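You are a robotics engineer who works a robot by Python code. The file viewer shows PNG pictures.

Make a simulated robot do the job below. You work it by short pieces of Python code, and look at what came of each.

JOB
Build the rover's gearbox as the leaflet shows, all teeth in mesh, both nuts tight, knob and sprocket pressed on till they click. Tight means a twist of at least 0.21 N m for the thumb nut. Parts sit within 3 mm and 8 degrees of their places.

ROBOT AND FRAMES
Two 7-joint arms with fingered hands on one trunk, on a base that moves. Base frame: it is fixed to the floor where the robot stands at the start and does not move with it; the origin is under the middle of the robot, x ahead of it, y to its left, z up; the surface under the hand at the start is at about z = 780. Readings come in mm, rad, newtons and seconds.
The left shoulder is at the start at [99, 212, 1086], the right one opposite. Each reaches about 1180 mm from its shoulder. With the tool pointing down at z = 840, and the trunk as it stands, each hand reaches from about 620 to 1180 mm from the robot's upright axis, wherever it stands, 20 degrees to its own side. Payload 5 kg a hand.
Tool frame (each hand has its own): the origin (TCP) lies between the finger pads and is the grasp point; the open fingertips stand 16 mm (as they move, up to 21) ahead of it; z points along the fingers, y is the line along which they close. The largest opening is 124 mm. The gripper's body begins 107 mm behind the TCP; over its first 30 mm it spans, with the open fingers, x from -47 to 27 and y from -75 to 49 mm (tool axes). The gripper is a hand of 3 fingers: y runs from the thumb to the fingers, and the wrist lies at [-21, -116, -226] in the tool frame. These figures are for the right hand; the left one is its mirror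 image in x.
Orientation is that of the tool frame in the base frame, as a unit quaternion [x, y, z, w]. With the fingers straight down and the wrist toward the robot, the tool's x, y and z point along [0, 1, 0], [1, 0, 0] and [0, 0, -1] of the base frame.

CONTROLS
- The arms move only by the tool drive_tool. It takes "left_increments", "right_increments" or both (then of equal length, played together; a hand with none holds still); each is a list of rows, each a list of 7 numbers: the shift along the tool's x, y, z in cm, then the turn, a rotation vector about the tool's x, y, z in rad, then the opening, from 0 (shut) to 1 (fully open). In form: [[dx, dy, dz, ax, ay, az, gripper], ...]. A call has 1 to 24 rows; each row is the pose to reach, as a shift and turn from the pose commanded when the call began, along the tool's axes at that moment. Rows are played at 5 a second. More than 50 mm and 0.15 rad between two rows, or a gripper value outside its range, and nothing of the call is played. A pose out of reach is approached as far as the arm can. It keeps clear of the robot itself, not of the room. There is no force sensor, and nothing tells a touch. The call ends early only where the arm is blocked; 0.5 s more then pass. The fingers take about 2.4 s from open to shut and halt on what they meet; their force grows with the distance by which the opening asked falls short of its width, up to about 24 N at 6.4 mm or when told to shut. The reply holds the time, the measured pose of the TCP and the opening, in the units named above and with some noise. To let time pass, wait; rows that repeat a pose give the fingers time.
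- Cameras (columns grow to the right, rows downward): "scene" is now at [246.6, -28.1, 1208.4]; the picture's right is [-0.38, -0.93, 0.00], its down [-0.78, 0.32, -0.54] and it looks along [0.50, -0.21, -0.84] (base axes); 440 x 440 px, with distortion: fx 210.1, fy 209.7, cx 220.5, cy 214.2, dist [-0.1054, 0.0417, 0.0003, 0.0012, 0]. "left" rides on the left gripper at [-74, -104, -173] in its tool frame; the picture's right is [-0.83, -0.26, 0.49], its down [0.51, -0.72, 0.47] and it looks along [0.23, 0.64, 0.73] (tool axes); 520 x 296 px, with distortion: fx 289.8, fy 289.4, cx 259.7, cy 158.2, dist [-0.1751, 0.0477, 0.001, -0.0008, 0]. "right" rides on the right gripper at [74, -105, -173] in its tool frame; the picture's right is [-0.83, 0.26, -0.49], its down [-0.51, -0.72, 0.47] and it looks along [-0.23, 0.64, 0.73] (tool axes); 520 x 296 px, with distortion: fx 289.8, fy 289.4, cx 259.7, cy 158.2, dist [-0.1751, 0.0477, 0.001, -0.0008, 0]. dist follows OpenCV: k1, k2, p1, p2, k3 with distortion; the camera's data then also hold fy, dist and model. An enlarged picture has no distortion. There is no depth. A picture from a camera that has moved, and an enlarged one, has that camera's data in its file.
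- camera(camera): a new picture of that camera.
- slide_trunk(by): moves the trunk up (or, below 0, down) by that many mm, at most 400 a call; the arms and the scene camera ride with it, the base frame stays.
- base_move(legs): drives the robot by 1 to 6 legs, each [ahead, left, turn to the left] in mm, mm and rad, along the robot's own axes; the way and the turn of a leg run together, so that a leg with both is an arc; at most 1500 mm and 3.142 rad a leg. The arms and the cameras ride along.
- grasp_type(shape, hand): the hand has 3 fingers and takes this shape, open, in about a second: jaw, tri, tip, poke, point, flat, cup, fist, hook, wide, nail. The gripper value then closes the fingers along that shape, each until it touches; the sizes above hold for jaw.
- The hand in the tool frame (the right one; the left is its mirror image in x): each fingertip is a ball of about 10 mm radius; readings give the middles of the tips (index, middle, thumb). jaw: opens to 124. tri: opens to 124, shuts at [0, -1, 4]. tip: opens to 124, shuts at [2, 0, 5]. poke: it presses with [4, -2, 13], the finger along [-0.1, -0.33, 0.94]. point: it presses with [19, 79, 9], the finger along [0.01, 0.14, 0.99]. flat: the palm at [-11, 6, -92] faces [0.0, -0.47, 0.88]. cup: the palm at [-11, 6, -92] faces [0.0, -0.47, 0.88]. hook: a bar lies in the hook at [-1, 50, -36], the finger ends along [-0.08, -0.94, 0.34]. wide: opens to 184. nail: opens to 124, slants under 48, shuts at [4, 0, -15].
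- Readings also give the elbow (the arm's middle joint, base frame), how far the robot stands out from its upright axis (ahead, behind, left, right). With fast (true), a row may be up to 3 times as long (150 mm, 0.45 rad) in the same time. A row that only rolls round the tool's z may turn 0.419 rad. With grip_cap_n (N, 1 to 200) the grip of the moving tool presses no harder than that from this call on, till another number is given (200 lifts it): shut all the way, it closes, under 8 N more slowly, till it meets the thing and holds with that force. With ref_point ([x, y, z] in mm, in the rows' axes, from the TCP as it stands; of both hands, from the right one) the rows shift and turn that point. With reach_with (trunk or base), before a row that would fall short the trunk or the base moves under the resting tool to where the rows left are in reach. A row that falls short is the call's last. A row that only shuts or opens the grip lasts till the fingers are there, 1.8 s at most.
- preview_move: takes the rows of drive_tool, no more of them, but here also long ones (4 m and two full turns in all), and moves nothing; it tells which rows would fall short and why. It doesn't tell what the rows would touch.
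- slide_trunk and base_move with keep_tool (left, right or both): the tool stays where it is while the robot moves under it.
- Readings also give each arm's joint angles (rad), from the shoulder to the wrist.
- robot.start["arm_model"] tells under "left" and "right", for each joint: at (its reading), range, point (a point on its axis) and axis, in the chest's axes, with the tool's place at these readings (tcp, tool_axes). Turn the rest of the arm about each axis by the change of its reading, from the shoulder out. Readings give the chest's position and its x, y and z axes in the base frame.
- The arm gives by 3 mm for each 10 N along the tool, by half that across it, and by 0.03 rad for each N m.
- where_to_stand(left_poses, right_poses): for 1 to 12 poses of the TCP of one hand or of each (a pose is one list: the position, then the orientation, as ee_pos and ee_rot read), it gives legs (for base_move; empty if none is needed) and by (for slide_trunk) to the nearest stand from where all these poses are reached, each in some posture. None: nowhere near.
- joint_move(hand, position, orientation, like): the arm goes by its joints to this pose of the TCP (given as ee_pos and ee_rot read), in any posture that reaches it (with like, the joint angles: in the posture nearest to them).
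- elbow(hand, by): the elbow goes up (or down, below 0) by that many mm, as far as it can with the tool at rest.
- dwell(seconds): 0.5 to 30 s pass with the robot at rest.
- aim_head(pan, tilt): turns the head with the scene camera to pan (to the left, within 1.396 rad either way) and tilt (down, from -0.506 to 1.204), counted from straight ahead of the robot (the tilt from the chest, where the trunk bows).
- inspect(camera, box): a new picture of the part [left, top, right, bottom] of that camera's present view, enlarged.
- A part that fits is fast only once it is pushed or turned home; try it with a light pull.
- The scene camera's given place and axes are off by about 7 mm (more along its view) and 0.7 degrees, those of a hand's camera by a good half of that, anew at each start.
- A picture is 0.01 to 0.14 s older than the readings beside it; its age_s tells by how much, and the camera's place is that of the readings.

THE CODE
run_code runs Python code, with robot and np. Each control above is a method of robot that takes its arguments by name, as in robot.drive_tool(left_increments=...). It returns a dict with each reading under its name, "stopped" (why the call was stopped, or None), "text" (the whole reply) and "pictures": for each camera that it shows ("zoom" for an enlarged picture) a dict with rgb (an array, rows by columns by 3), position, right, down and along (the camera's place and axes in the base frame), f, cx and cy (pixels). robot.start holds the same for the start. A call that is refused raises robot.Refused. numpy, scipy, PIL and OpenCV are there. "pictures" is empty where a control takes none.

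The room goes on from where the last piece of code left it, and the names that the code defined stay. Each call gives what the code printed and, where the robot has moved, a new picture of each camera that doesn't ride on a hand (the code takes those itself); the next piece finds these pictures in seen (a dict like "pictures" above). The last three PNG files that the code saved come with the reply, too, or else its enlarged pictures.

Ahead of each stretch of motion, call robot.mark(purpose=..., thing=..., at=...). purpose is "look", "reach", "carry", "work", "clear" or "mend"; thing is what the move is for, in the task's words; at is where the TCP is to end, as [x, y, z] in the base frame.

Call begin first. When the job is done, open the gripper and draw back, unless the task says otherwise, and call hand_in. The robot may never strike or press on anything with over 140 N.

Request:
begin()

```text
The code runs in /workdir/runs/start0.
time_s: 0.0
left_ee_pos: [649.1, 155.9, 1031.3]
left_ee_rot: [0.707, 0.707, 0.0, 0.0]
left_opening: 123.7
left_shape: jaw
left_fingertips: [[-9.1, 71.0, 5.1], [16.4, 70.8, 4.7], [-0.2, -72.5, 1.5]]
left_joint angles: [1.847, 0.738, -0.696, 2.238, 1.042, -2.011, 1.059]
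left_elbow: [455.9, 514.6, 984.4]
right_ee_pos: [641.2, -390.7, 1094.8]
right_ee_rot: [0.707, 0.707, 0.001, 0.0]
right_opening: 123.8
right_shape: jaw
right_fingertips: [[9.0, 70.9, 4.0], [-15.2, 72.0, 4.1], [0.1, -71.9, 2.1]]
right_joint angles: [1.744, 1.178, -0.428, 2.087, -1.845, 1.799, -2.484]
right_elbow: [287.6, -646.2, 1029.0]
trunk travel left (down, up): [-275.0, 288.0]
robot x, y, heading: [-0.5, -0.2, 0.0]
stands out: [744.0, 297.0, 610.0, 743.0]
chest position: [83.5, -1.2, 1098.2]
chest axes: [[0.8074, 0.0, -0.59], [0.0, 1.0, 0.0], [0.59, 0.0, 0.8074]]
head pan, tilt: [-0.389, 0.998]
at 0 s; pictures: scene
```

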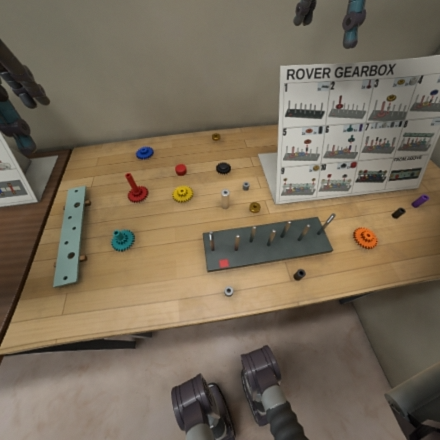

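```python
import cv2, json
from PIL import Image
print(robot.start.keys())
print({k:v for k,v in robot.start['pictures']['scene'].items() if k!='rgb'})
print(json.dumps(robot.start['arm_model']))
r=robot.inspect(camera='scene', box=[270,50,440,210])
z=r['pictures']['zoom']; print(z['rgb'].shape, {k:v for k,v in z.items() if k!='rgb'})
Image.fromarray(z['rgb']).save('a.png')
print(r['text'])
```

```text
dict_keys(['stopped', 'text', 'time_s', 'left_ee_pos', 'left_ee_rot', 'left_opening', 'left_shape', 'left_fingertips', 'left_joint angles', 'left_elbow', 'right_ee_pos', 'right_ee_rot', 'right_opening', 'right_shape', 'right_fingertips', 'right_joint angles', 'right_elbow', 'trunk travel left (down, up)', 'robot x, y, heading', 'stands out', 'chest position', 'chest axes', 'head pan, tilt', 'pictures', 'arm_model'])
{'position': array([ 246.6,  -28.1, 1208.4]), 'right': array([-0.3787, -0.9255,  0.    ]), 'down': array([-0.7776,  0.3182, -0.5423]), 'along': array([ 0.5019, -0.2054, -0.8402]), 'f': 210.1, 'cx': 220.5, 'cy': 214.2, 'fy': 209.7, 'dist': array([-0.1054,  0.0417,  0.0003,  0.0012,  0.    ]), 'model': 'radial', 'age_s': 0.035}
{"left": {"at": [1.84656, 0.73915, -0.69569, 2.23769, 1.04109, -2.0101, 1.05854], "range": [[-1.15192, 2.96706], [-0.40143, 2.56563], [-2.56563, 2.56563], [0.03491, 2.51327], [-2.86234, 2.86234], [-2.00713, 2.00713], [-3.00197, 3.00197]], "point": [[20.0, 127.9, 0.0], [20.0, 211.7, 0.0], [122.1, 308.4, 28.9], [367.6, 517.0, 127.0], [353.0, 414.0, 229.2], [269.6, 177.1, 393.8], [322.3, 177.1, 377.9]], "axis": [[0.0, -1.0, 0.0], [-0.2723, 0.0, 0.9622], [-0.7111, -0.6736, -0.2012], [0.6721, -0.5673, -0.4759], [0.2777, 0.7888, -0.5483], [-0.2529, -0.4906, -0.8339], [-0.9569, -0.0004, 0.2904]], "slides": [false, false, false, false, false, false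, false], "tcp": [496.1, 155.8, 279.9], "tool_axes": [[-0.0005, 1.0, -0.0004], [0.8078, 0.0007, 0.5895], [0.5895, 0.0, -0.8078]]}, "right": {"at": [1.74358, 1.17862, -0.42795, 2.08794, -1.84481, 1.79943, -2.48448], "range": [[-1.15192, 2.96706], [-0.40143, 2.56563], [-2.56563, 2.56563], [0.03491, 2.51327], [-2.86234, 2.86234], [-2.00713, 2.00713], [-3.00197, 3.00197]], "point": [[20.0, -128.0, 0.0], [20.0, -211.7, 0.0], [74.0, -344.4, 9.4], [208.0, -648.1, 66.0], [224.6, -590.1, 198.7], [226.5, -411.6, 440.1], [279.2, -411.5, 424.2]], "axis": [[0.0, -1.0, 0.0], [0.1719, 0.0, -0.9851], [0.3765, -0.9241, 0.0657], [-0.8996, -0.3477, 0.2643], [0.0064, 0.5947, 0.8039], [-0.177, 0.7919, -0.5844], [0.9571, 0.0001, -0.2897]], "slides": [false, false, false, false, false, false, false], "tcp": [453.1, -390.2, 326.4], "tool_axes": [[0.0, 1.0, 0.0004], [0.8074, -0.0002, 0.59], [0.59, 0.0003, -0.8074]]}}
(440, 440, 3) {'position': array([ 246.6,  -28.1, 1208.4]), 'right': array([-0.3787, -0.9255,  0.    ]), 'down': array([-0.7776,  0.3182, -0.5423]), 'along': array([ 0.5019, -0.2054, -0.8402]), 'f': 501.2, 'cx': -118.7, 'cy': 435.0, 'age_s': 0.035}
2.39 times; it has an f, cx and cy of its own
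at 0 s; pictures: a.png
```

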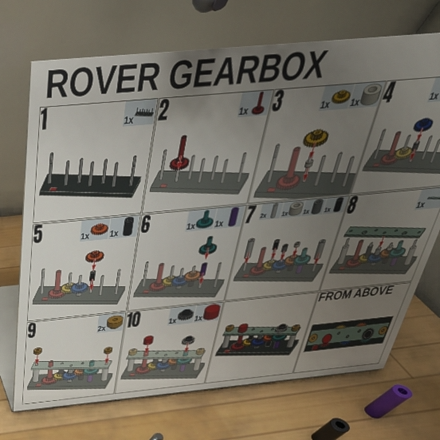

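```python
def zoom(box,cam='scene'):
    r=robot.inspect(camera=cam, box=[float(b) for b in box])
    return r['pictures']['zoom']
def mont(ims,cols,fn,scale=1):
    h=max(i.shape[0] for i in ims); w=max(i.shape[1] for i in ims)
    rows=(len(ims)+cols-1)//cols
    M=np.zeros((rows*h,cols*w,3),np.uint8)
    for k,i in enumerate(ims):
        M[(k//cols)*h:(k//cols)*h+i.shape[0],(k%cols)*w:(k%cols)*w+i.shape[1]]=i
    if scale!=1: M=cv2.resize(M,None,fx=scale,fy=scale,interpolation=cv2.INTER_CUBIC)
    Image.fromarray(M).save(fn)
cs=[(305,102),(348,100),(391,98),(420,95),(302,143),(341,141),(381,139),(415,137),(300,180),(337,178),(373,175),(408,172)]
ims=[zoom([max(0,min(x-26,388)),y-26,max(0,min(x-26,388))+52,y+26])['rgb'] for x,y in cs]
mont(ims[:4],2,'a.png',1.4);mont(ims[4:8],2,'b.png',1.4);mont(ims[8:],2,'c.png',1.4)
```

```text
at 0 s; pictures: a.png, b.png, c.png
```

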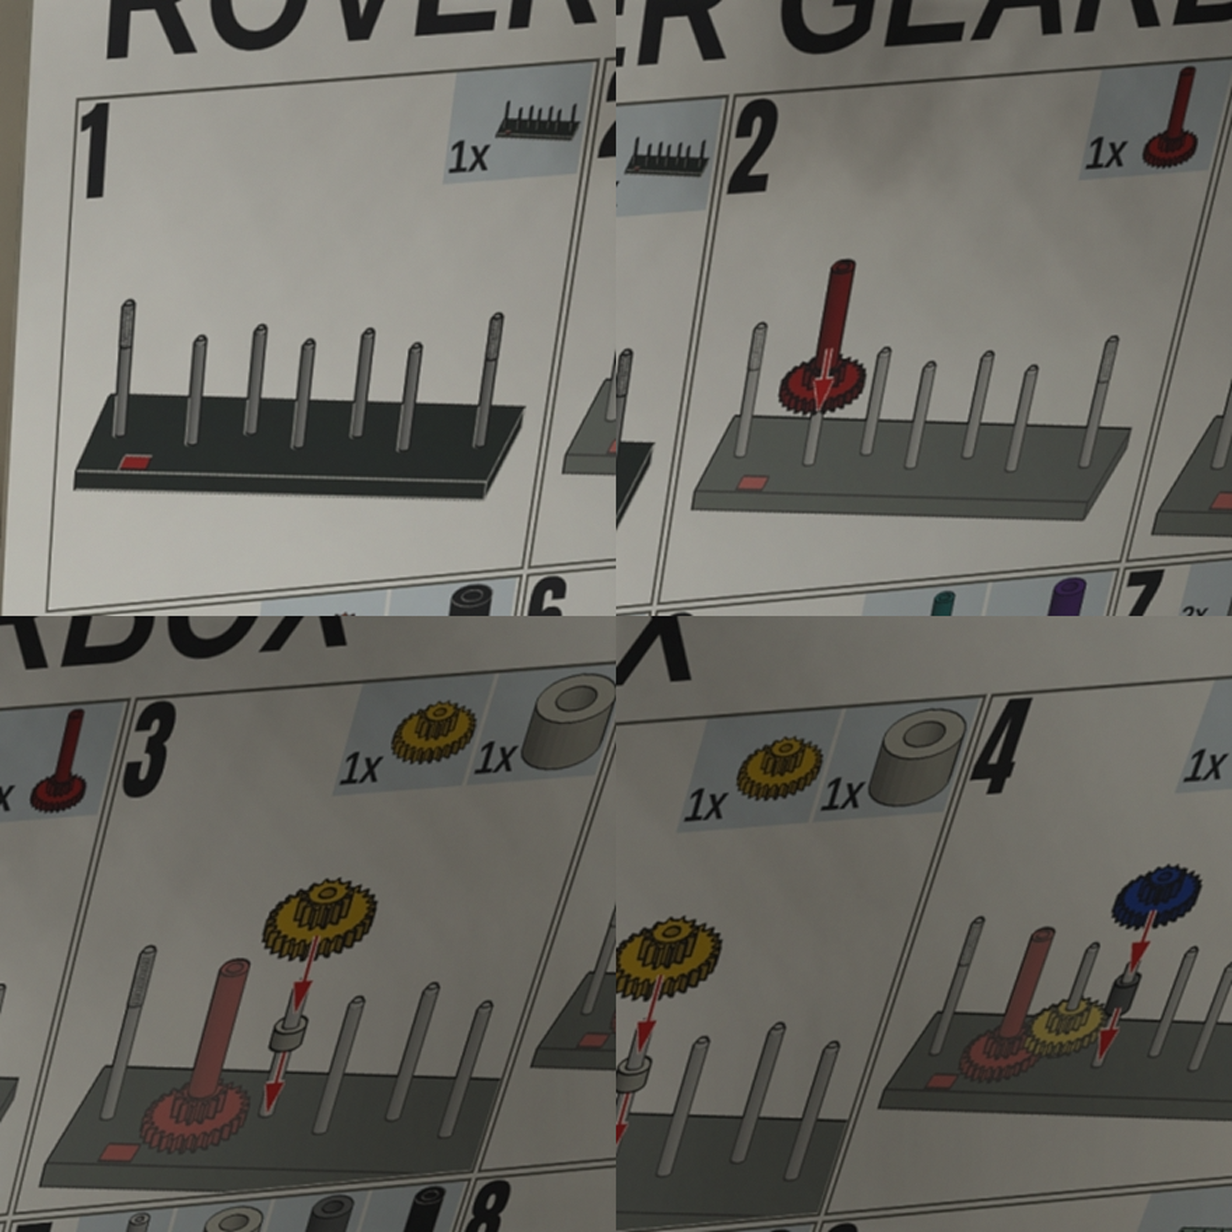

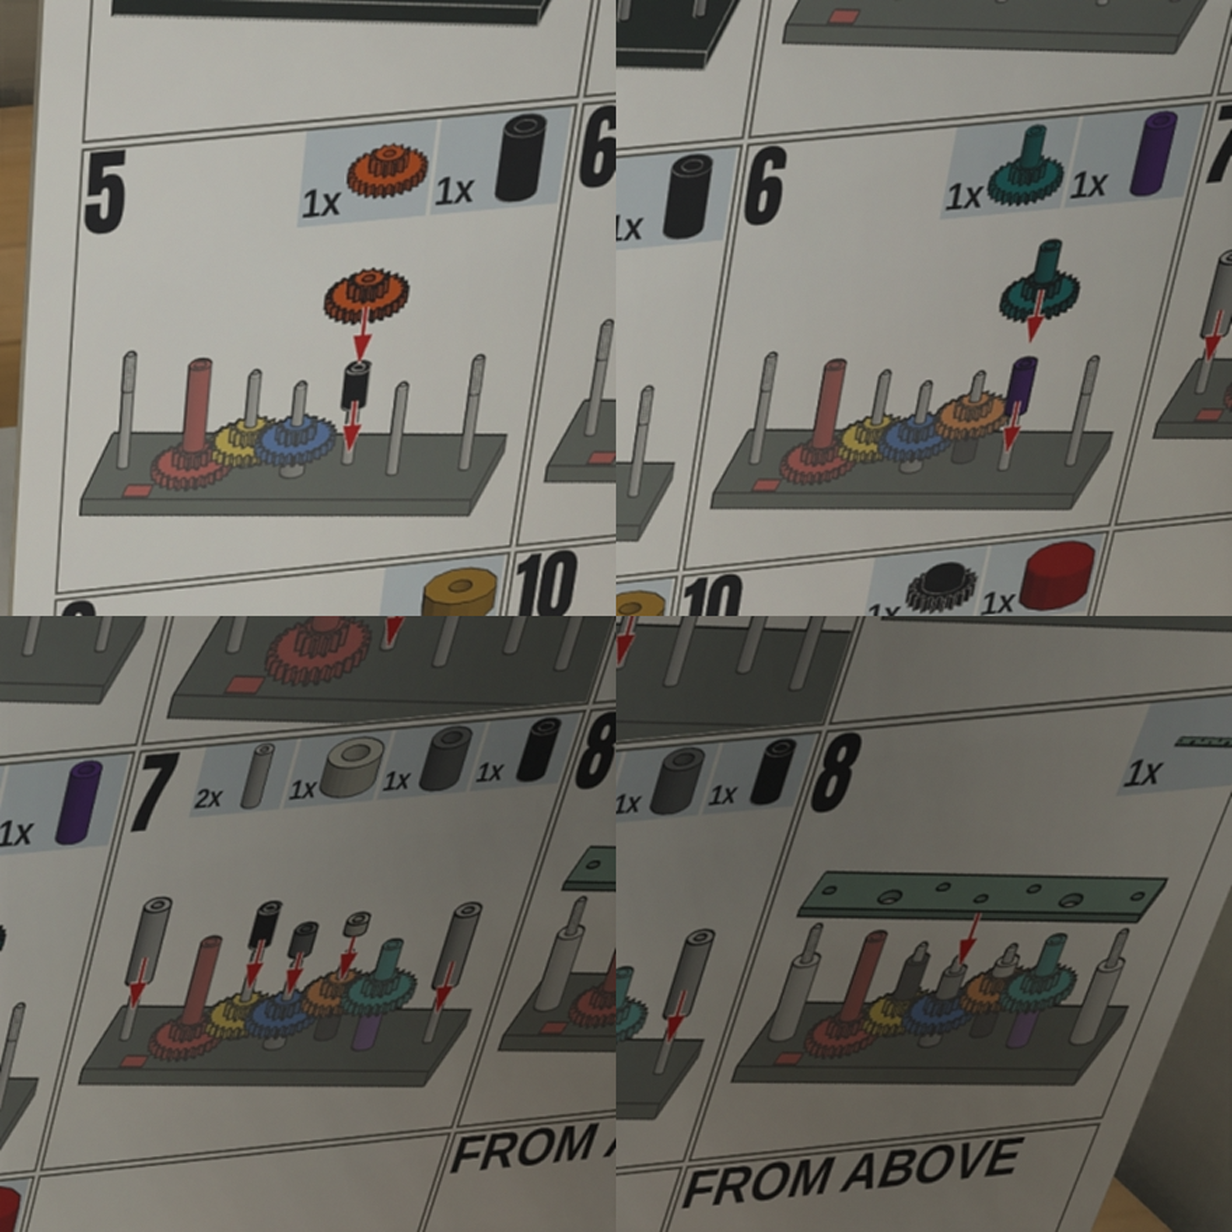

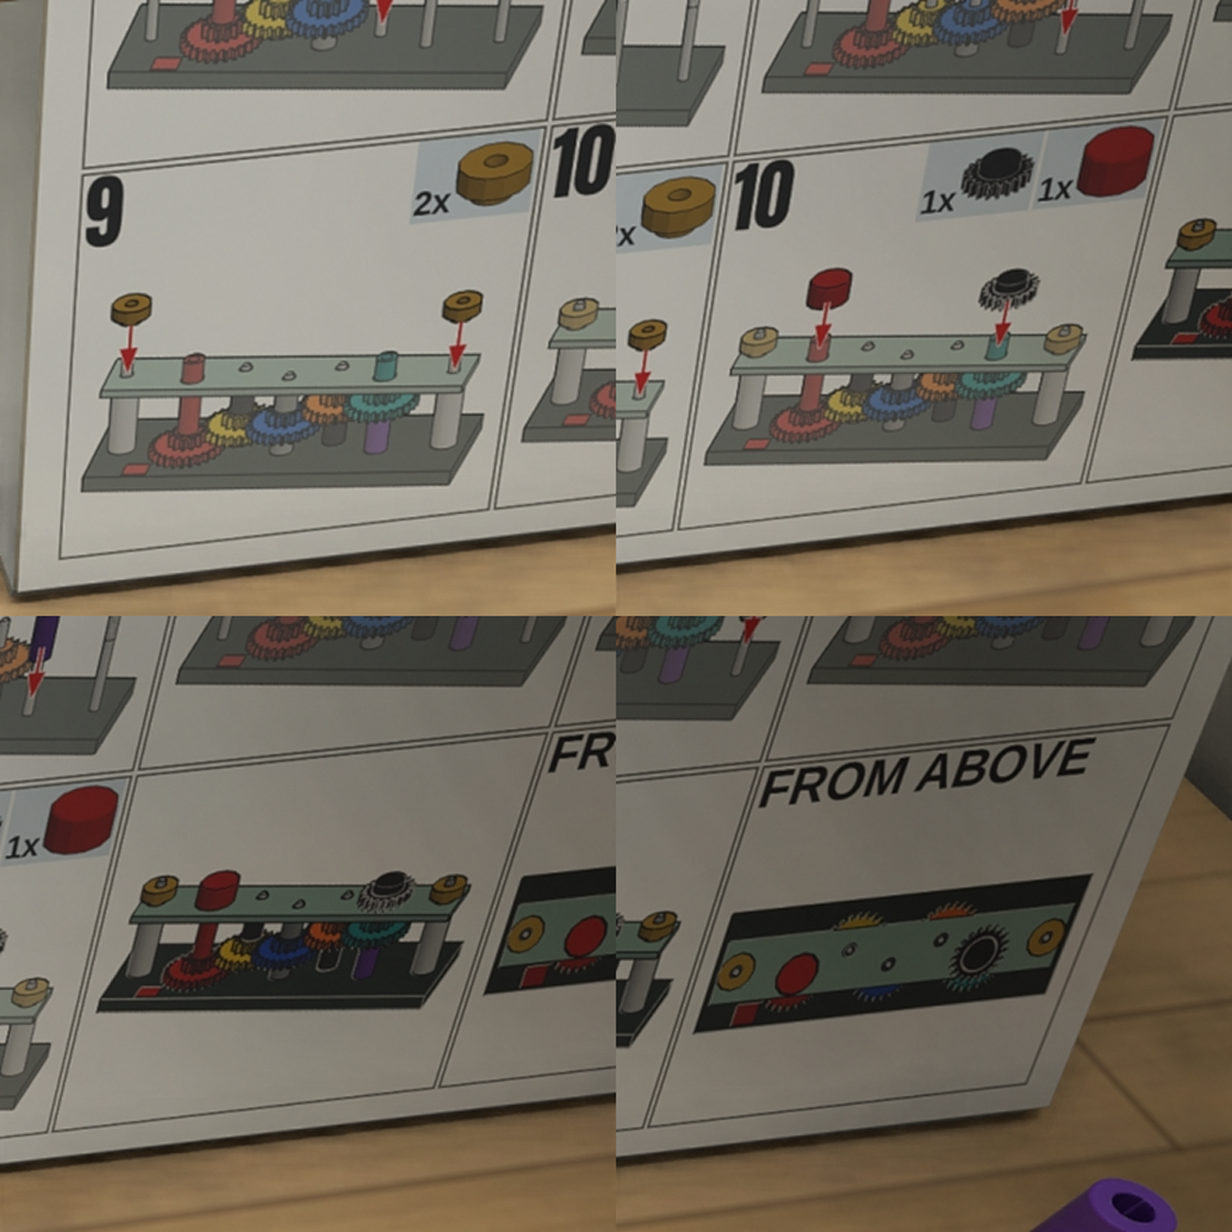

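```python
ims=[zoom(b)['rgb'] for b in ([30,170,160,300],[110,125,200,215],[190,125,280,215],[195,190,345,340])]
mont(ims,2,'a.png',1.4)
ims=[zoom(b)['rgb'] for b in ([340,170,440,270],[0,110,100,210],[200,245,320,365],[0,0,440,440])]
mont(ims,2,'b.png',1.4)
```

```text
at 0 s; pictures: a.png, b.png
```

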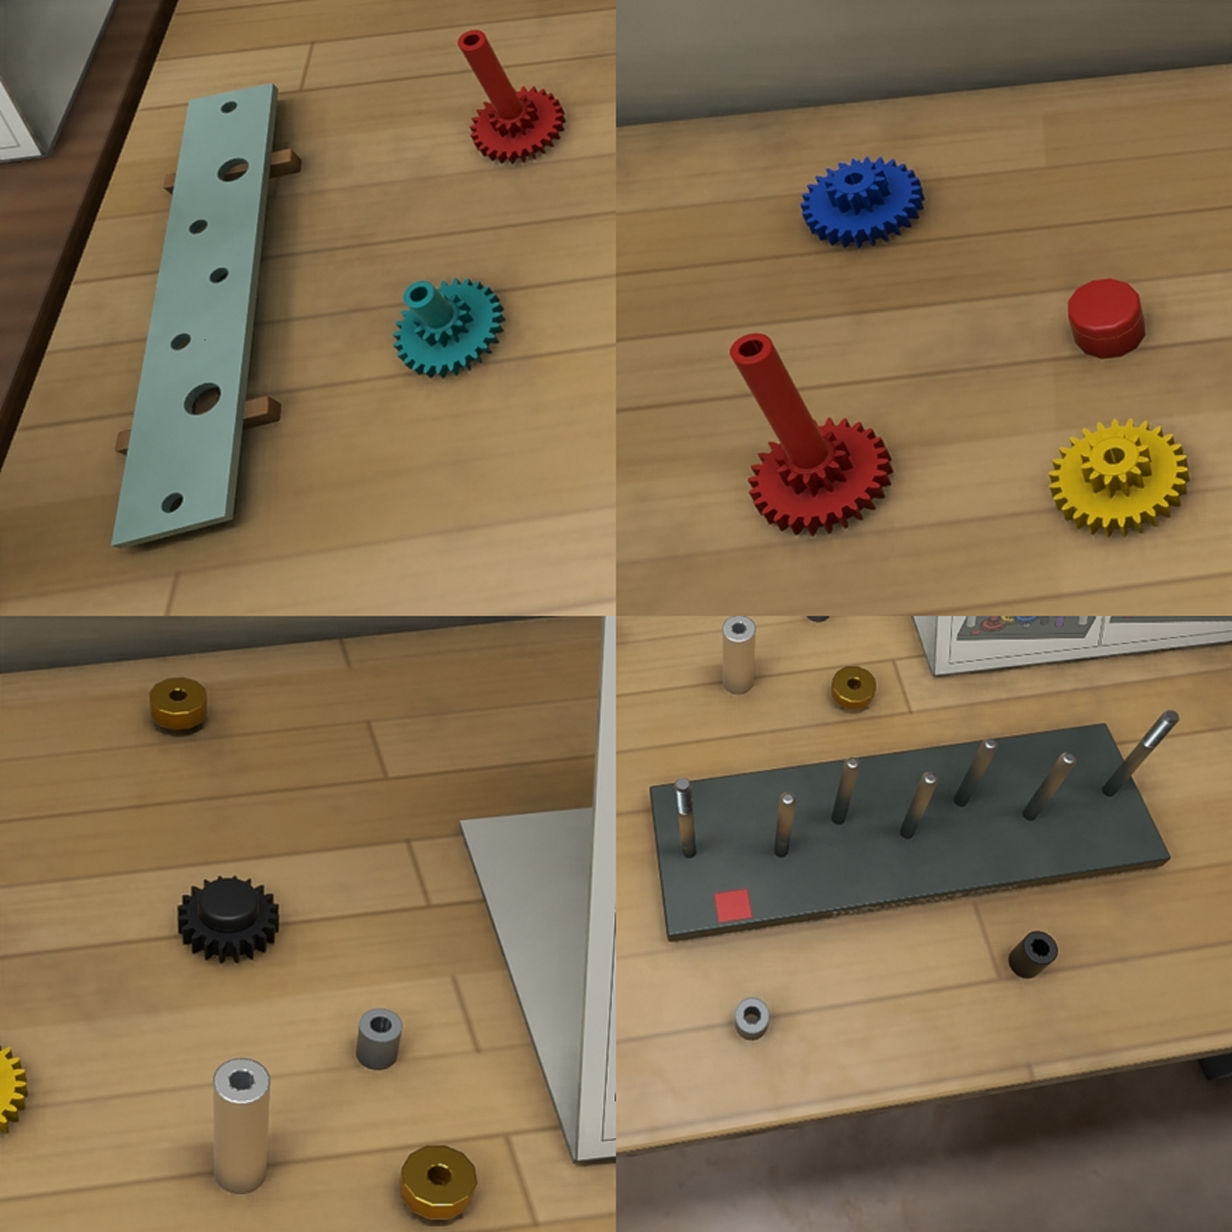

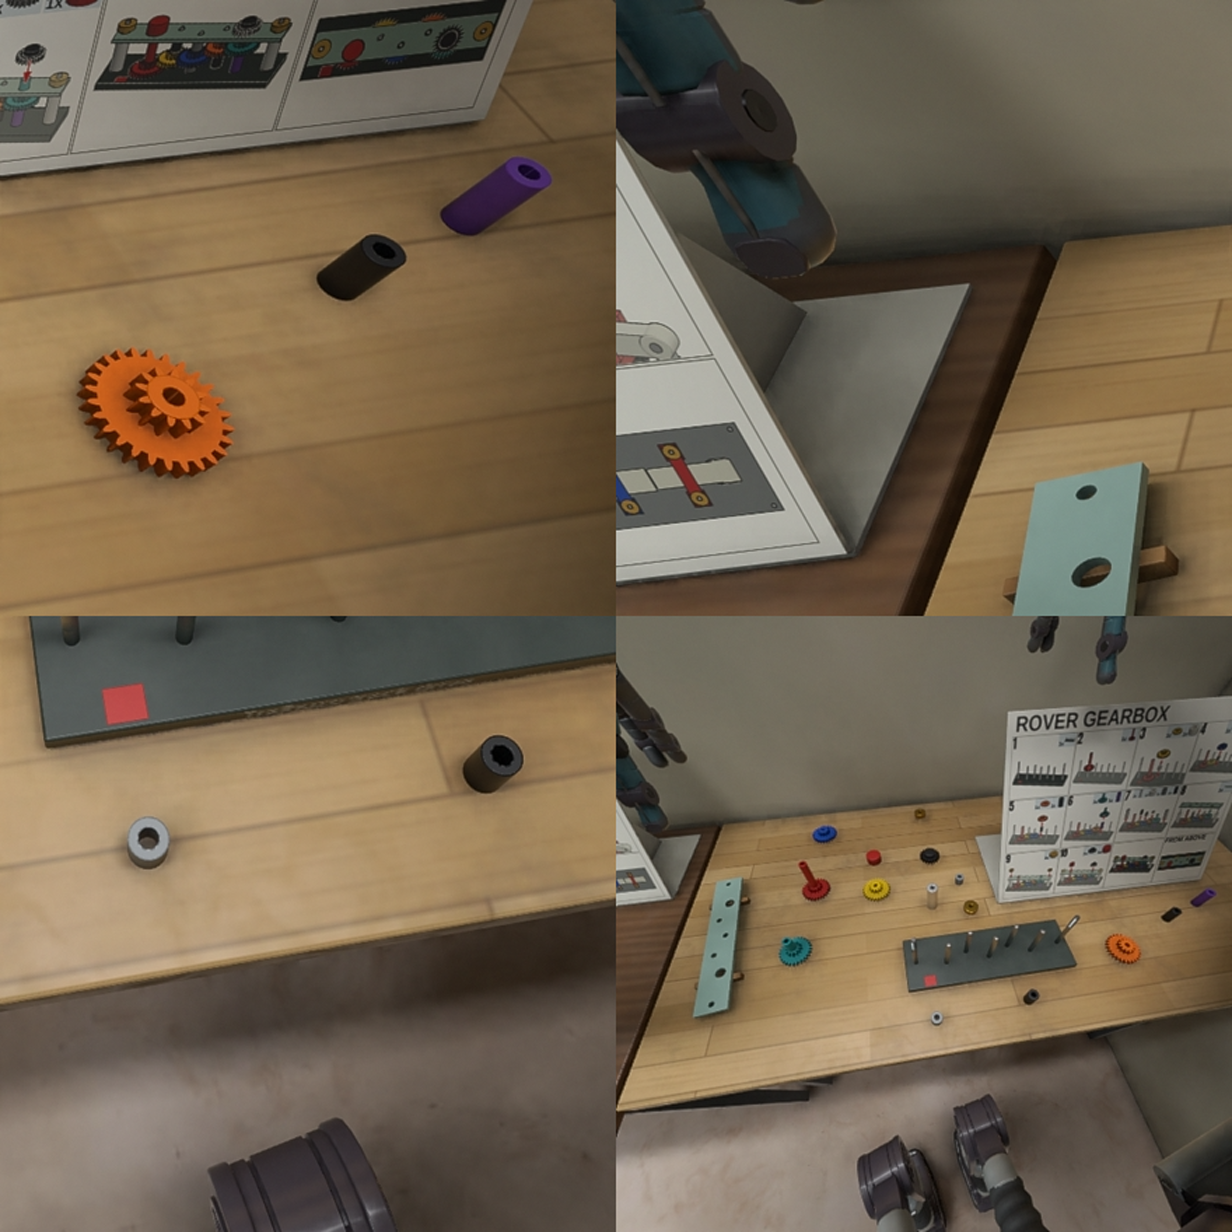

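```python
S0=robot.start['pictures']['scene']
pl=robot.camera(camera='left')['pictures']['left']; pr=robot.camera(camera='right')['pictures']['right']
mont([pl['rgb'],pr['rgb']],1,'a.png',2)
# keep full-res tiles of this view
def tiles(cam='scene',n=6,W=440,H=440,size=80):
    out=[]
    return out
T0=[]
for y in range(110,340,65):
    for x in range(30,440,65):
        x0=min(x,440-73)
        T0.append(zoom([x0,y,x0+73,y+73]))
print(len(T0))
robot.mark(purpose='look',thing='gearbox parts',at=[641,-391,1095])
r=robot.aim_head(pan=-0.95,tilt=0.9)
print(r['text'])
```

```text
28
time_s: 1.4
left_ee_pos: [649.1, 155.9, 1031.3]
left_ee_rot: [0.707, 0.707, 0.0, 0.0]
left_opening: 123.7
left_shape: jaw
left_fingertips: [[-9.1, 71.0, 5.1], [16.4, 70.8, 4.7], [-0.2, -72.5, 1.5]]
left_joint angles: [1.847, 0.738, -0.696, 2.238, 1.042, -2.011, 1.059]
left_elbow: [455.9, 514.6, 984.4]
right_ee_pos: [641.2, -390.8, 1094.8]
right_ee_rot: [0.707, 0.707, 0.001, 0.0]
right_opening: 123.7
right_shape: jaw
right_fingertips: [[9.0, 70.9, 4.0], [-15.2, 72.0, 4.1], [0.1, -71.9, 2.1]]
right_joint angles: [1.744, 1.178, -0.428, 2.087, -1.845, 1.799, -2.484]
right_elbow: [287.6, -646.2, 1029.0]
trunk travel left (down, up): [-275.0, 288.0]
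robot x, y, heading: [-0.5, -0.2, 0.0]
stands out: [744.0, 297.0, 610.0, 743.0]
chest position: [83.5, -1.2, 1098.2]
chest axes: [[0.8074, 0.0, -0.59], [0.0, 1.0, 0.0], [0.59, 0.0, 0.8074]]
head pan, tilt: [-0.949, 0.902]
at 1 s; pictures: scene, a.png
```

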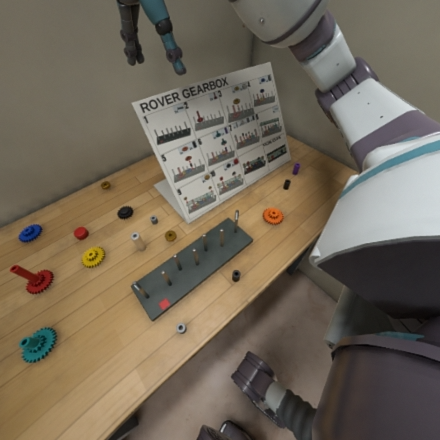

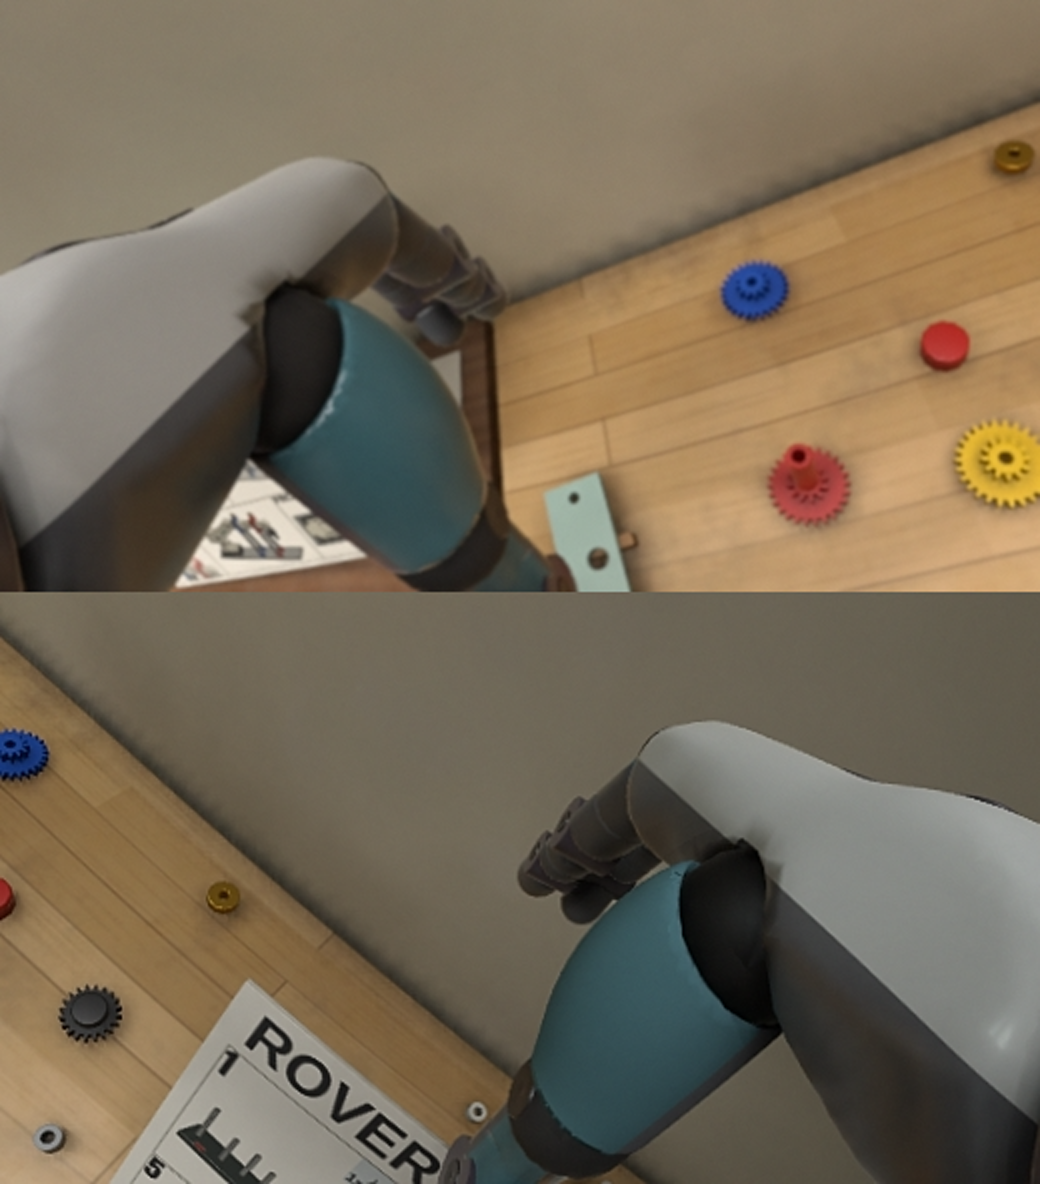

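```python
S1=seen['scene']
z1=zoom([200,200,370,296],'right'); z2=zoom([240,55,300,115]); z3=zoom([120,50,330,260]); z4=zoom([270,130,370,230])
mont([z1['rgb']],1,'a.png',2)
mont([z2['rgb'],z3['rgb'],z4['rgb']],2,'b.png',1.4)
def ray(p,u,v):
    if 'dist' in p:
        K=np.array([[p['f'],0,p['cx']],[0,p['fy'],p['cy']],[0,0,1.]])
        xy=cv2.undistortPointsIter(np.array([[[u,v]]],float),K,np.array(p['dist'],float),None,None,(3,50,1e-9))[0,0]
    else:
        xy=np.array([(u-p['cx'])/p['f'],(v-p['cy'])/p['f']])
    d=np.array(p['right'])*xy[0]+np.array(p['down'])*xy[1]+np.array(p['along'])
    return np.array(p['position'],float),d/np.linalg.norm(d)
def hit(p,u,v,z):
    o,d=ray(p,u,v); return o+d*(z-o[2])/d[2]
def proj(p,X):
    X=np.atleast_2d(np.array(X,float))-np.array(p['position'])
    a=X@np.array(p['along']); x=X@np.array(p['right'])/a; y=X@np.array(p['down'])/a
    if 'dist' in p:
        k1,k2,p1,p2,k3=p['dist']; r2=x*x+y*y; s=1+k1*r2+k2*r2**2+k3*r2**3
        xd=x*s+2*p1*x*y+p2*(r2+2*x*x); yd=y*s+p1*(r2+2*y*y)+2*p2*x*y
        return np.stack([p['f']*xd+p['cx'],p['fy']*yd+p['cy']],1)
    return np.stack([p['f']*x+p['cx'],p['f']*y+p['cy']],1)
def tri(obs):
    A=np.zeros((3,3));b=np.zeros(3);R=[]
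    for p,u,v in obs:
        o,d=ray(p,u,v);M=np.eye(3)-np.outer(d,d);A+=M;b+=M@o;R.append((o,M))
    X=np.linalg.solve(A,b)
    return X,[float(np.linalg.norm(M@(X-o))) for o,M in R]
for n,(u,v) in dict(blue=(145,154),red=(138,195),yellow=(183,195),teal=(123,241),knob=(181,172),sprk=(223,169),nut1=(216,138),nut2=(255,209),pillar=(225,206),grey=(245,188),white=(229,293),black1=(298,276),black2=(396,215),purple=(416,205),orange=(365,239),bl=(207,272),br=(333,250),tl=(203,234),tr=(317,218),leafL=(276,205),leafR=(419,188),leafback=(258,154),plate1=(53,287),plate2=(77,283),plate3=(86,187),plate4=(68,190),tab1=(0,355),tab2=(440,277),tab3=(73,147),tab4=(278,124)).items():
    print(n,hit(S0,u,v,780).round(0))
print('white2',hit(pr,238.5,260,785))
print('nut1',tri([(S0,216,136),(pl,507,77),(pr,111.5,151.5)]))
print('leaf top L',tri([(S0,280,66),(pr,124,194)]))
```

```text
blue [794.  -2. 780.]
red [640.  45. 780.]
yellow [594. -65. 780.]
teal [519. 102. 780.]
knob [676. -83. 780.]
sprk [ 641. -197.  780.]
nut1 [ 780. -230.  780.]
nut2 [ 484. -218.  780.]
pillar [ 521. -152.  780.]
grey [ 555. -224.  780.]
white [324. -78. 780.]
black1 [ 300. -224.  780.]
black2 [ 330. -547.  780.]
purple [ 333. -626.  780.]
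orange [ 310. -420.  780.]
bl [381. -53. 780.]
br [ 318. -330.  780.]
tl [468. -75. 780.]
tr [ 403. -347.  780.]
leafL [ 475. -272.  780.]
leafR [ 372. -686.  780.]
leafback [ 660. -320.  780.]
plate1 [467. 260. 780.]
plate2 [458. 210. 780.]
plate3 [727. 179. 780.]
plate4 [737. 229. 780.]
tab1 [376. 340. 780.]
tab2 [ 175. -508.  780.]
tab3 [930. 216. 780.]
tab4 [ 773. -460.  780.]
white2 [ 723.84217945 -496.3821858   785.        ]
nut1 (array([ 781.33832403, -215.94644324,  794.09010947]), [14.570840032272827, 5.4959011914637514, 9.936315384069275])
leaf top L (array([ 622.72884428, -297.70096868, 1043.762736  ]), [7.881372768116764, 7.881372768116623])
at 1 s; pictures: a.png, b.png
```

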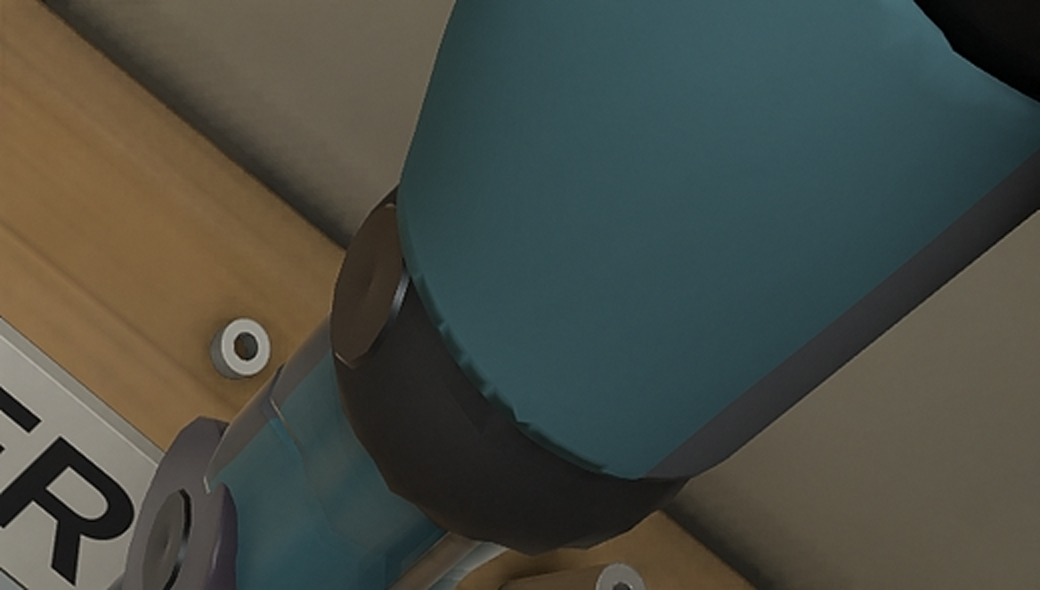

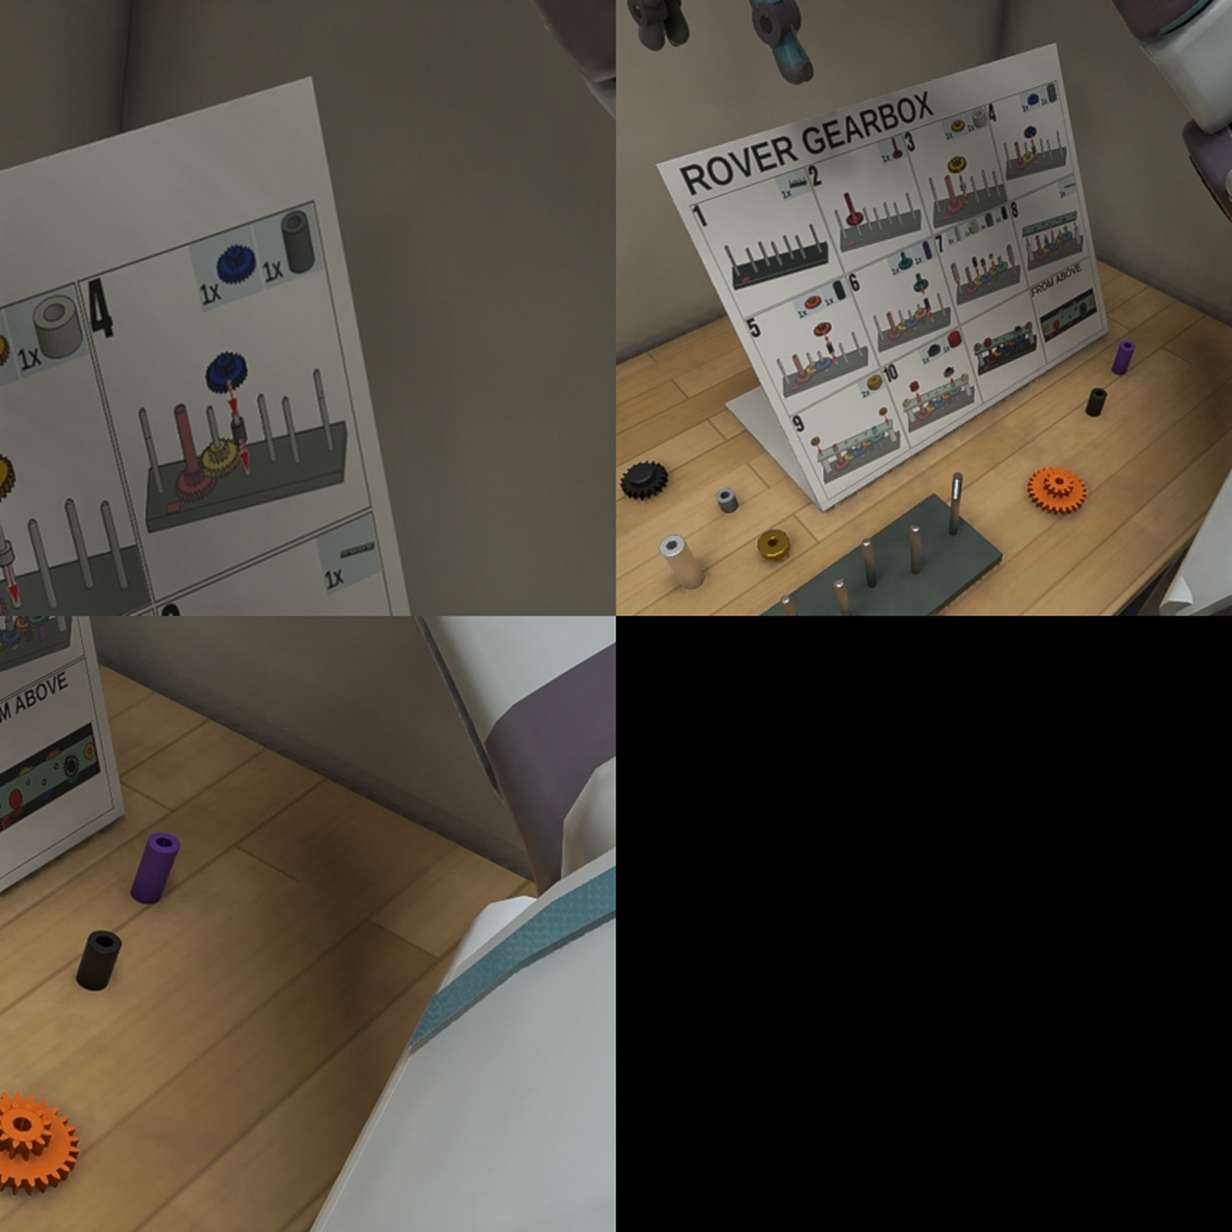

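```python
import time, os
print(os.cpu_count())
from scipy.spatial.transform import Rotation as Rot
from scipy.optimize import least_squares
AM=robot.start['arm_model']
def rotm(a,t):
    a=np.array(a,float);a/=np.linalg.norm(a);K=np.array([[0,-a[2],a[1]],[a[2],0,-a[0]],[-a[1],a[0],0]]);return np.eye(3)+np.sin(t)*K+(1-np.cos(t))*K@K
def fk(h,q):
    m=AM[h];R=np.eye(3);t=np.zeros(3);P=[];A=[]
    for i in range(7):
        p=np.array(m['point'][i]);a=np.array(m['axis'][i])
        P.append(R@p+t);A.append(R@a)
        Ri=rotm(a,q[i]-m['at'][i]); t=R@(p-Ri@p)+t; R=R@Ri
    return R@np.array(m['tcp'])+t, R@np.array(m['tool_axes']).T, np.array(P), np.array(A)
for h in ('left','right'):
    p,R,P,A=fk(h,AM[h]['at'])
    C=np.array(robot.start['chest axes']).T; c=np.array(robot.start['chest position'])
    print(h,C@p+c,(C@R).round(3)); print((P@C.T+c).round(0)); print('in tool',((P-p)@R).round(0)[4:],(A@R).round(2)[4:])
    print(np.linalg.norm(P[3]-P[1]),np.linalg.norm(P[5]-P[3]))
print(robot.where_to_stand(left_poses=[[640,45,830,.707,.707,0,0],[415,-75,830,.707,.707,0,0]],right_poses=[[365,-325,830,.707,.707,0,0],[330,-626,800,.707,.707,0,0]])['text'])
```

```text
2
left [ 649.19214  154.6     1031.49226] [[-0.001  1.    -0.001]
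 [ 1.     0.001  0.   ]
 [-0.    -0.001 -1.   ]]
[[ 100.  127. 1086.]
 [ 100.  210. 1086.]
 [ 199.  307. 1049.]
 [ 455.  516.  984.]
 [ 504.  413. 1075.]
 [ 534.  176. 1257.]
 [ 567.  176. 1213.]]
in tool [[ 258. -145.  -43.]
 [  21. -116. -226.]
 [  21.  -83. -182.]] [[ 0.79 -0.1   0.61]
 [-0.49 -0.7   0.52]
 [-0.   -0.6  -0.8 ]]
479.7529051501408 443.07815337703124
right [ 641.90894 -391.4     1094.40636] [[ 0.  1. -0.]
 [ 1. -0.  0.]
 [ 0.  0. -1.]]
[[ 100. -129. 1086.]
 [ 100. -213. 1086.]
 [ 149. -346. 1062.]
 [ 290. -649. 1029.]
 [ 382. -591. 1126.]
 [ 526. -413. 1320.]
 [ 559. -413. 1276.]]
in tool [[-200. -260.  -32.]
 [ -21. -116. -226.]
 [ -21.  -83. -182.]] [[ 0.6   0.48 -0.65]
 [ 0.79 -0.49  0.37]
 [-0.    0.6   0.8 ]]
479.73425977305396 442.97326104404993
legs: [[-75.0, 150.0, 0.0]]
by: 0.0
at 1 s; pictures: scene
```

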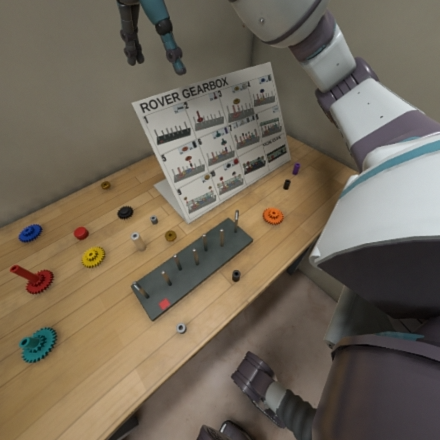

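```python
WH={'scene':(440,440),'left':(520,296),'right':(520,296)}
def zbox(cam,u,v,k=6):
    W,H=WH[cam]; w,h=W/k,H/k
    x0=min(max(u-w/2,0),W-w); y0=min(max(v-h/2,0),H-h)
    return [x0,y0,x0+w,y0+h]
def zat(cam,u,v,k=6):
    z=zoom(zbox(cam,u,v,k),cam); z['cam']=cam; return z
def tileall(cam,x0,y0,x1,y1,ov=0.75):
    W,H=WH[cam]; w,h=W/6,H/6; out=[]
    for v in np.arange(y0+h/2,y1+h*ov/2,h*ov):
        for u in np.arange(x0+w/2,x1+w*ov/2,w*ov):
            out.append(zat(cam,u,v))
    return out
for z in T0: z['cam']='scene'
t=time.time()
T1=tileall('scene',0,130,330,380)
obsL=dict(blue=(376,142),red=(400,229),yellow=(503,229),knob=(472,171),nut1=(507,77),plA=(287,249),plB=(299,279))
obsR=dict(blue=(6,77),sprk=(45,208),grey=(25,273),nut1=(111.5,151.5),white2=(238.5,260),pillar2=(300,290),leaf=(124,194))
ZL={n:zat('left',*uv) for n,uv in obsL.items()}; ZR={n:zat('right',*uv) for n,uv in obsR.items()}
print(time.time()-t,len(T1))
mont([z['rgb'] for z in ZL.values()],2,'a.png'); mont([z['rgb'] for z in ZR.values()],2,'b.png')
mont([z['rgb'] for z in T0[7:21]],5,'c.png',0.7)
```

```text
27.80790615081787 30
at 1 s; pictures: a.png, b.png, c.png
```

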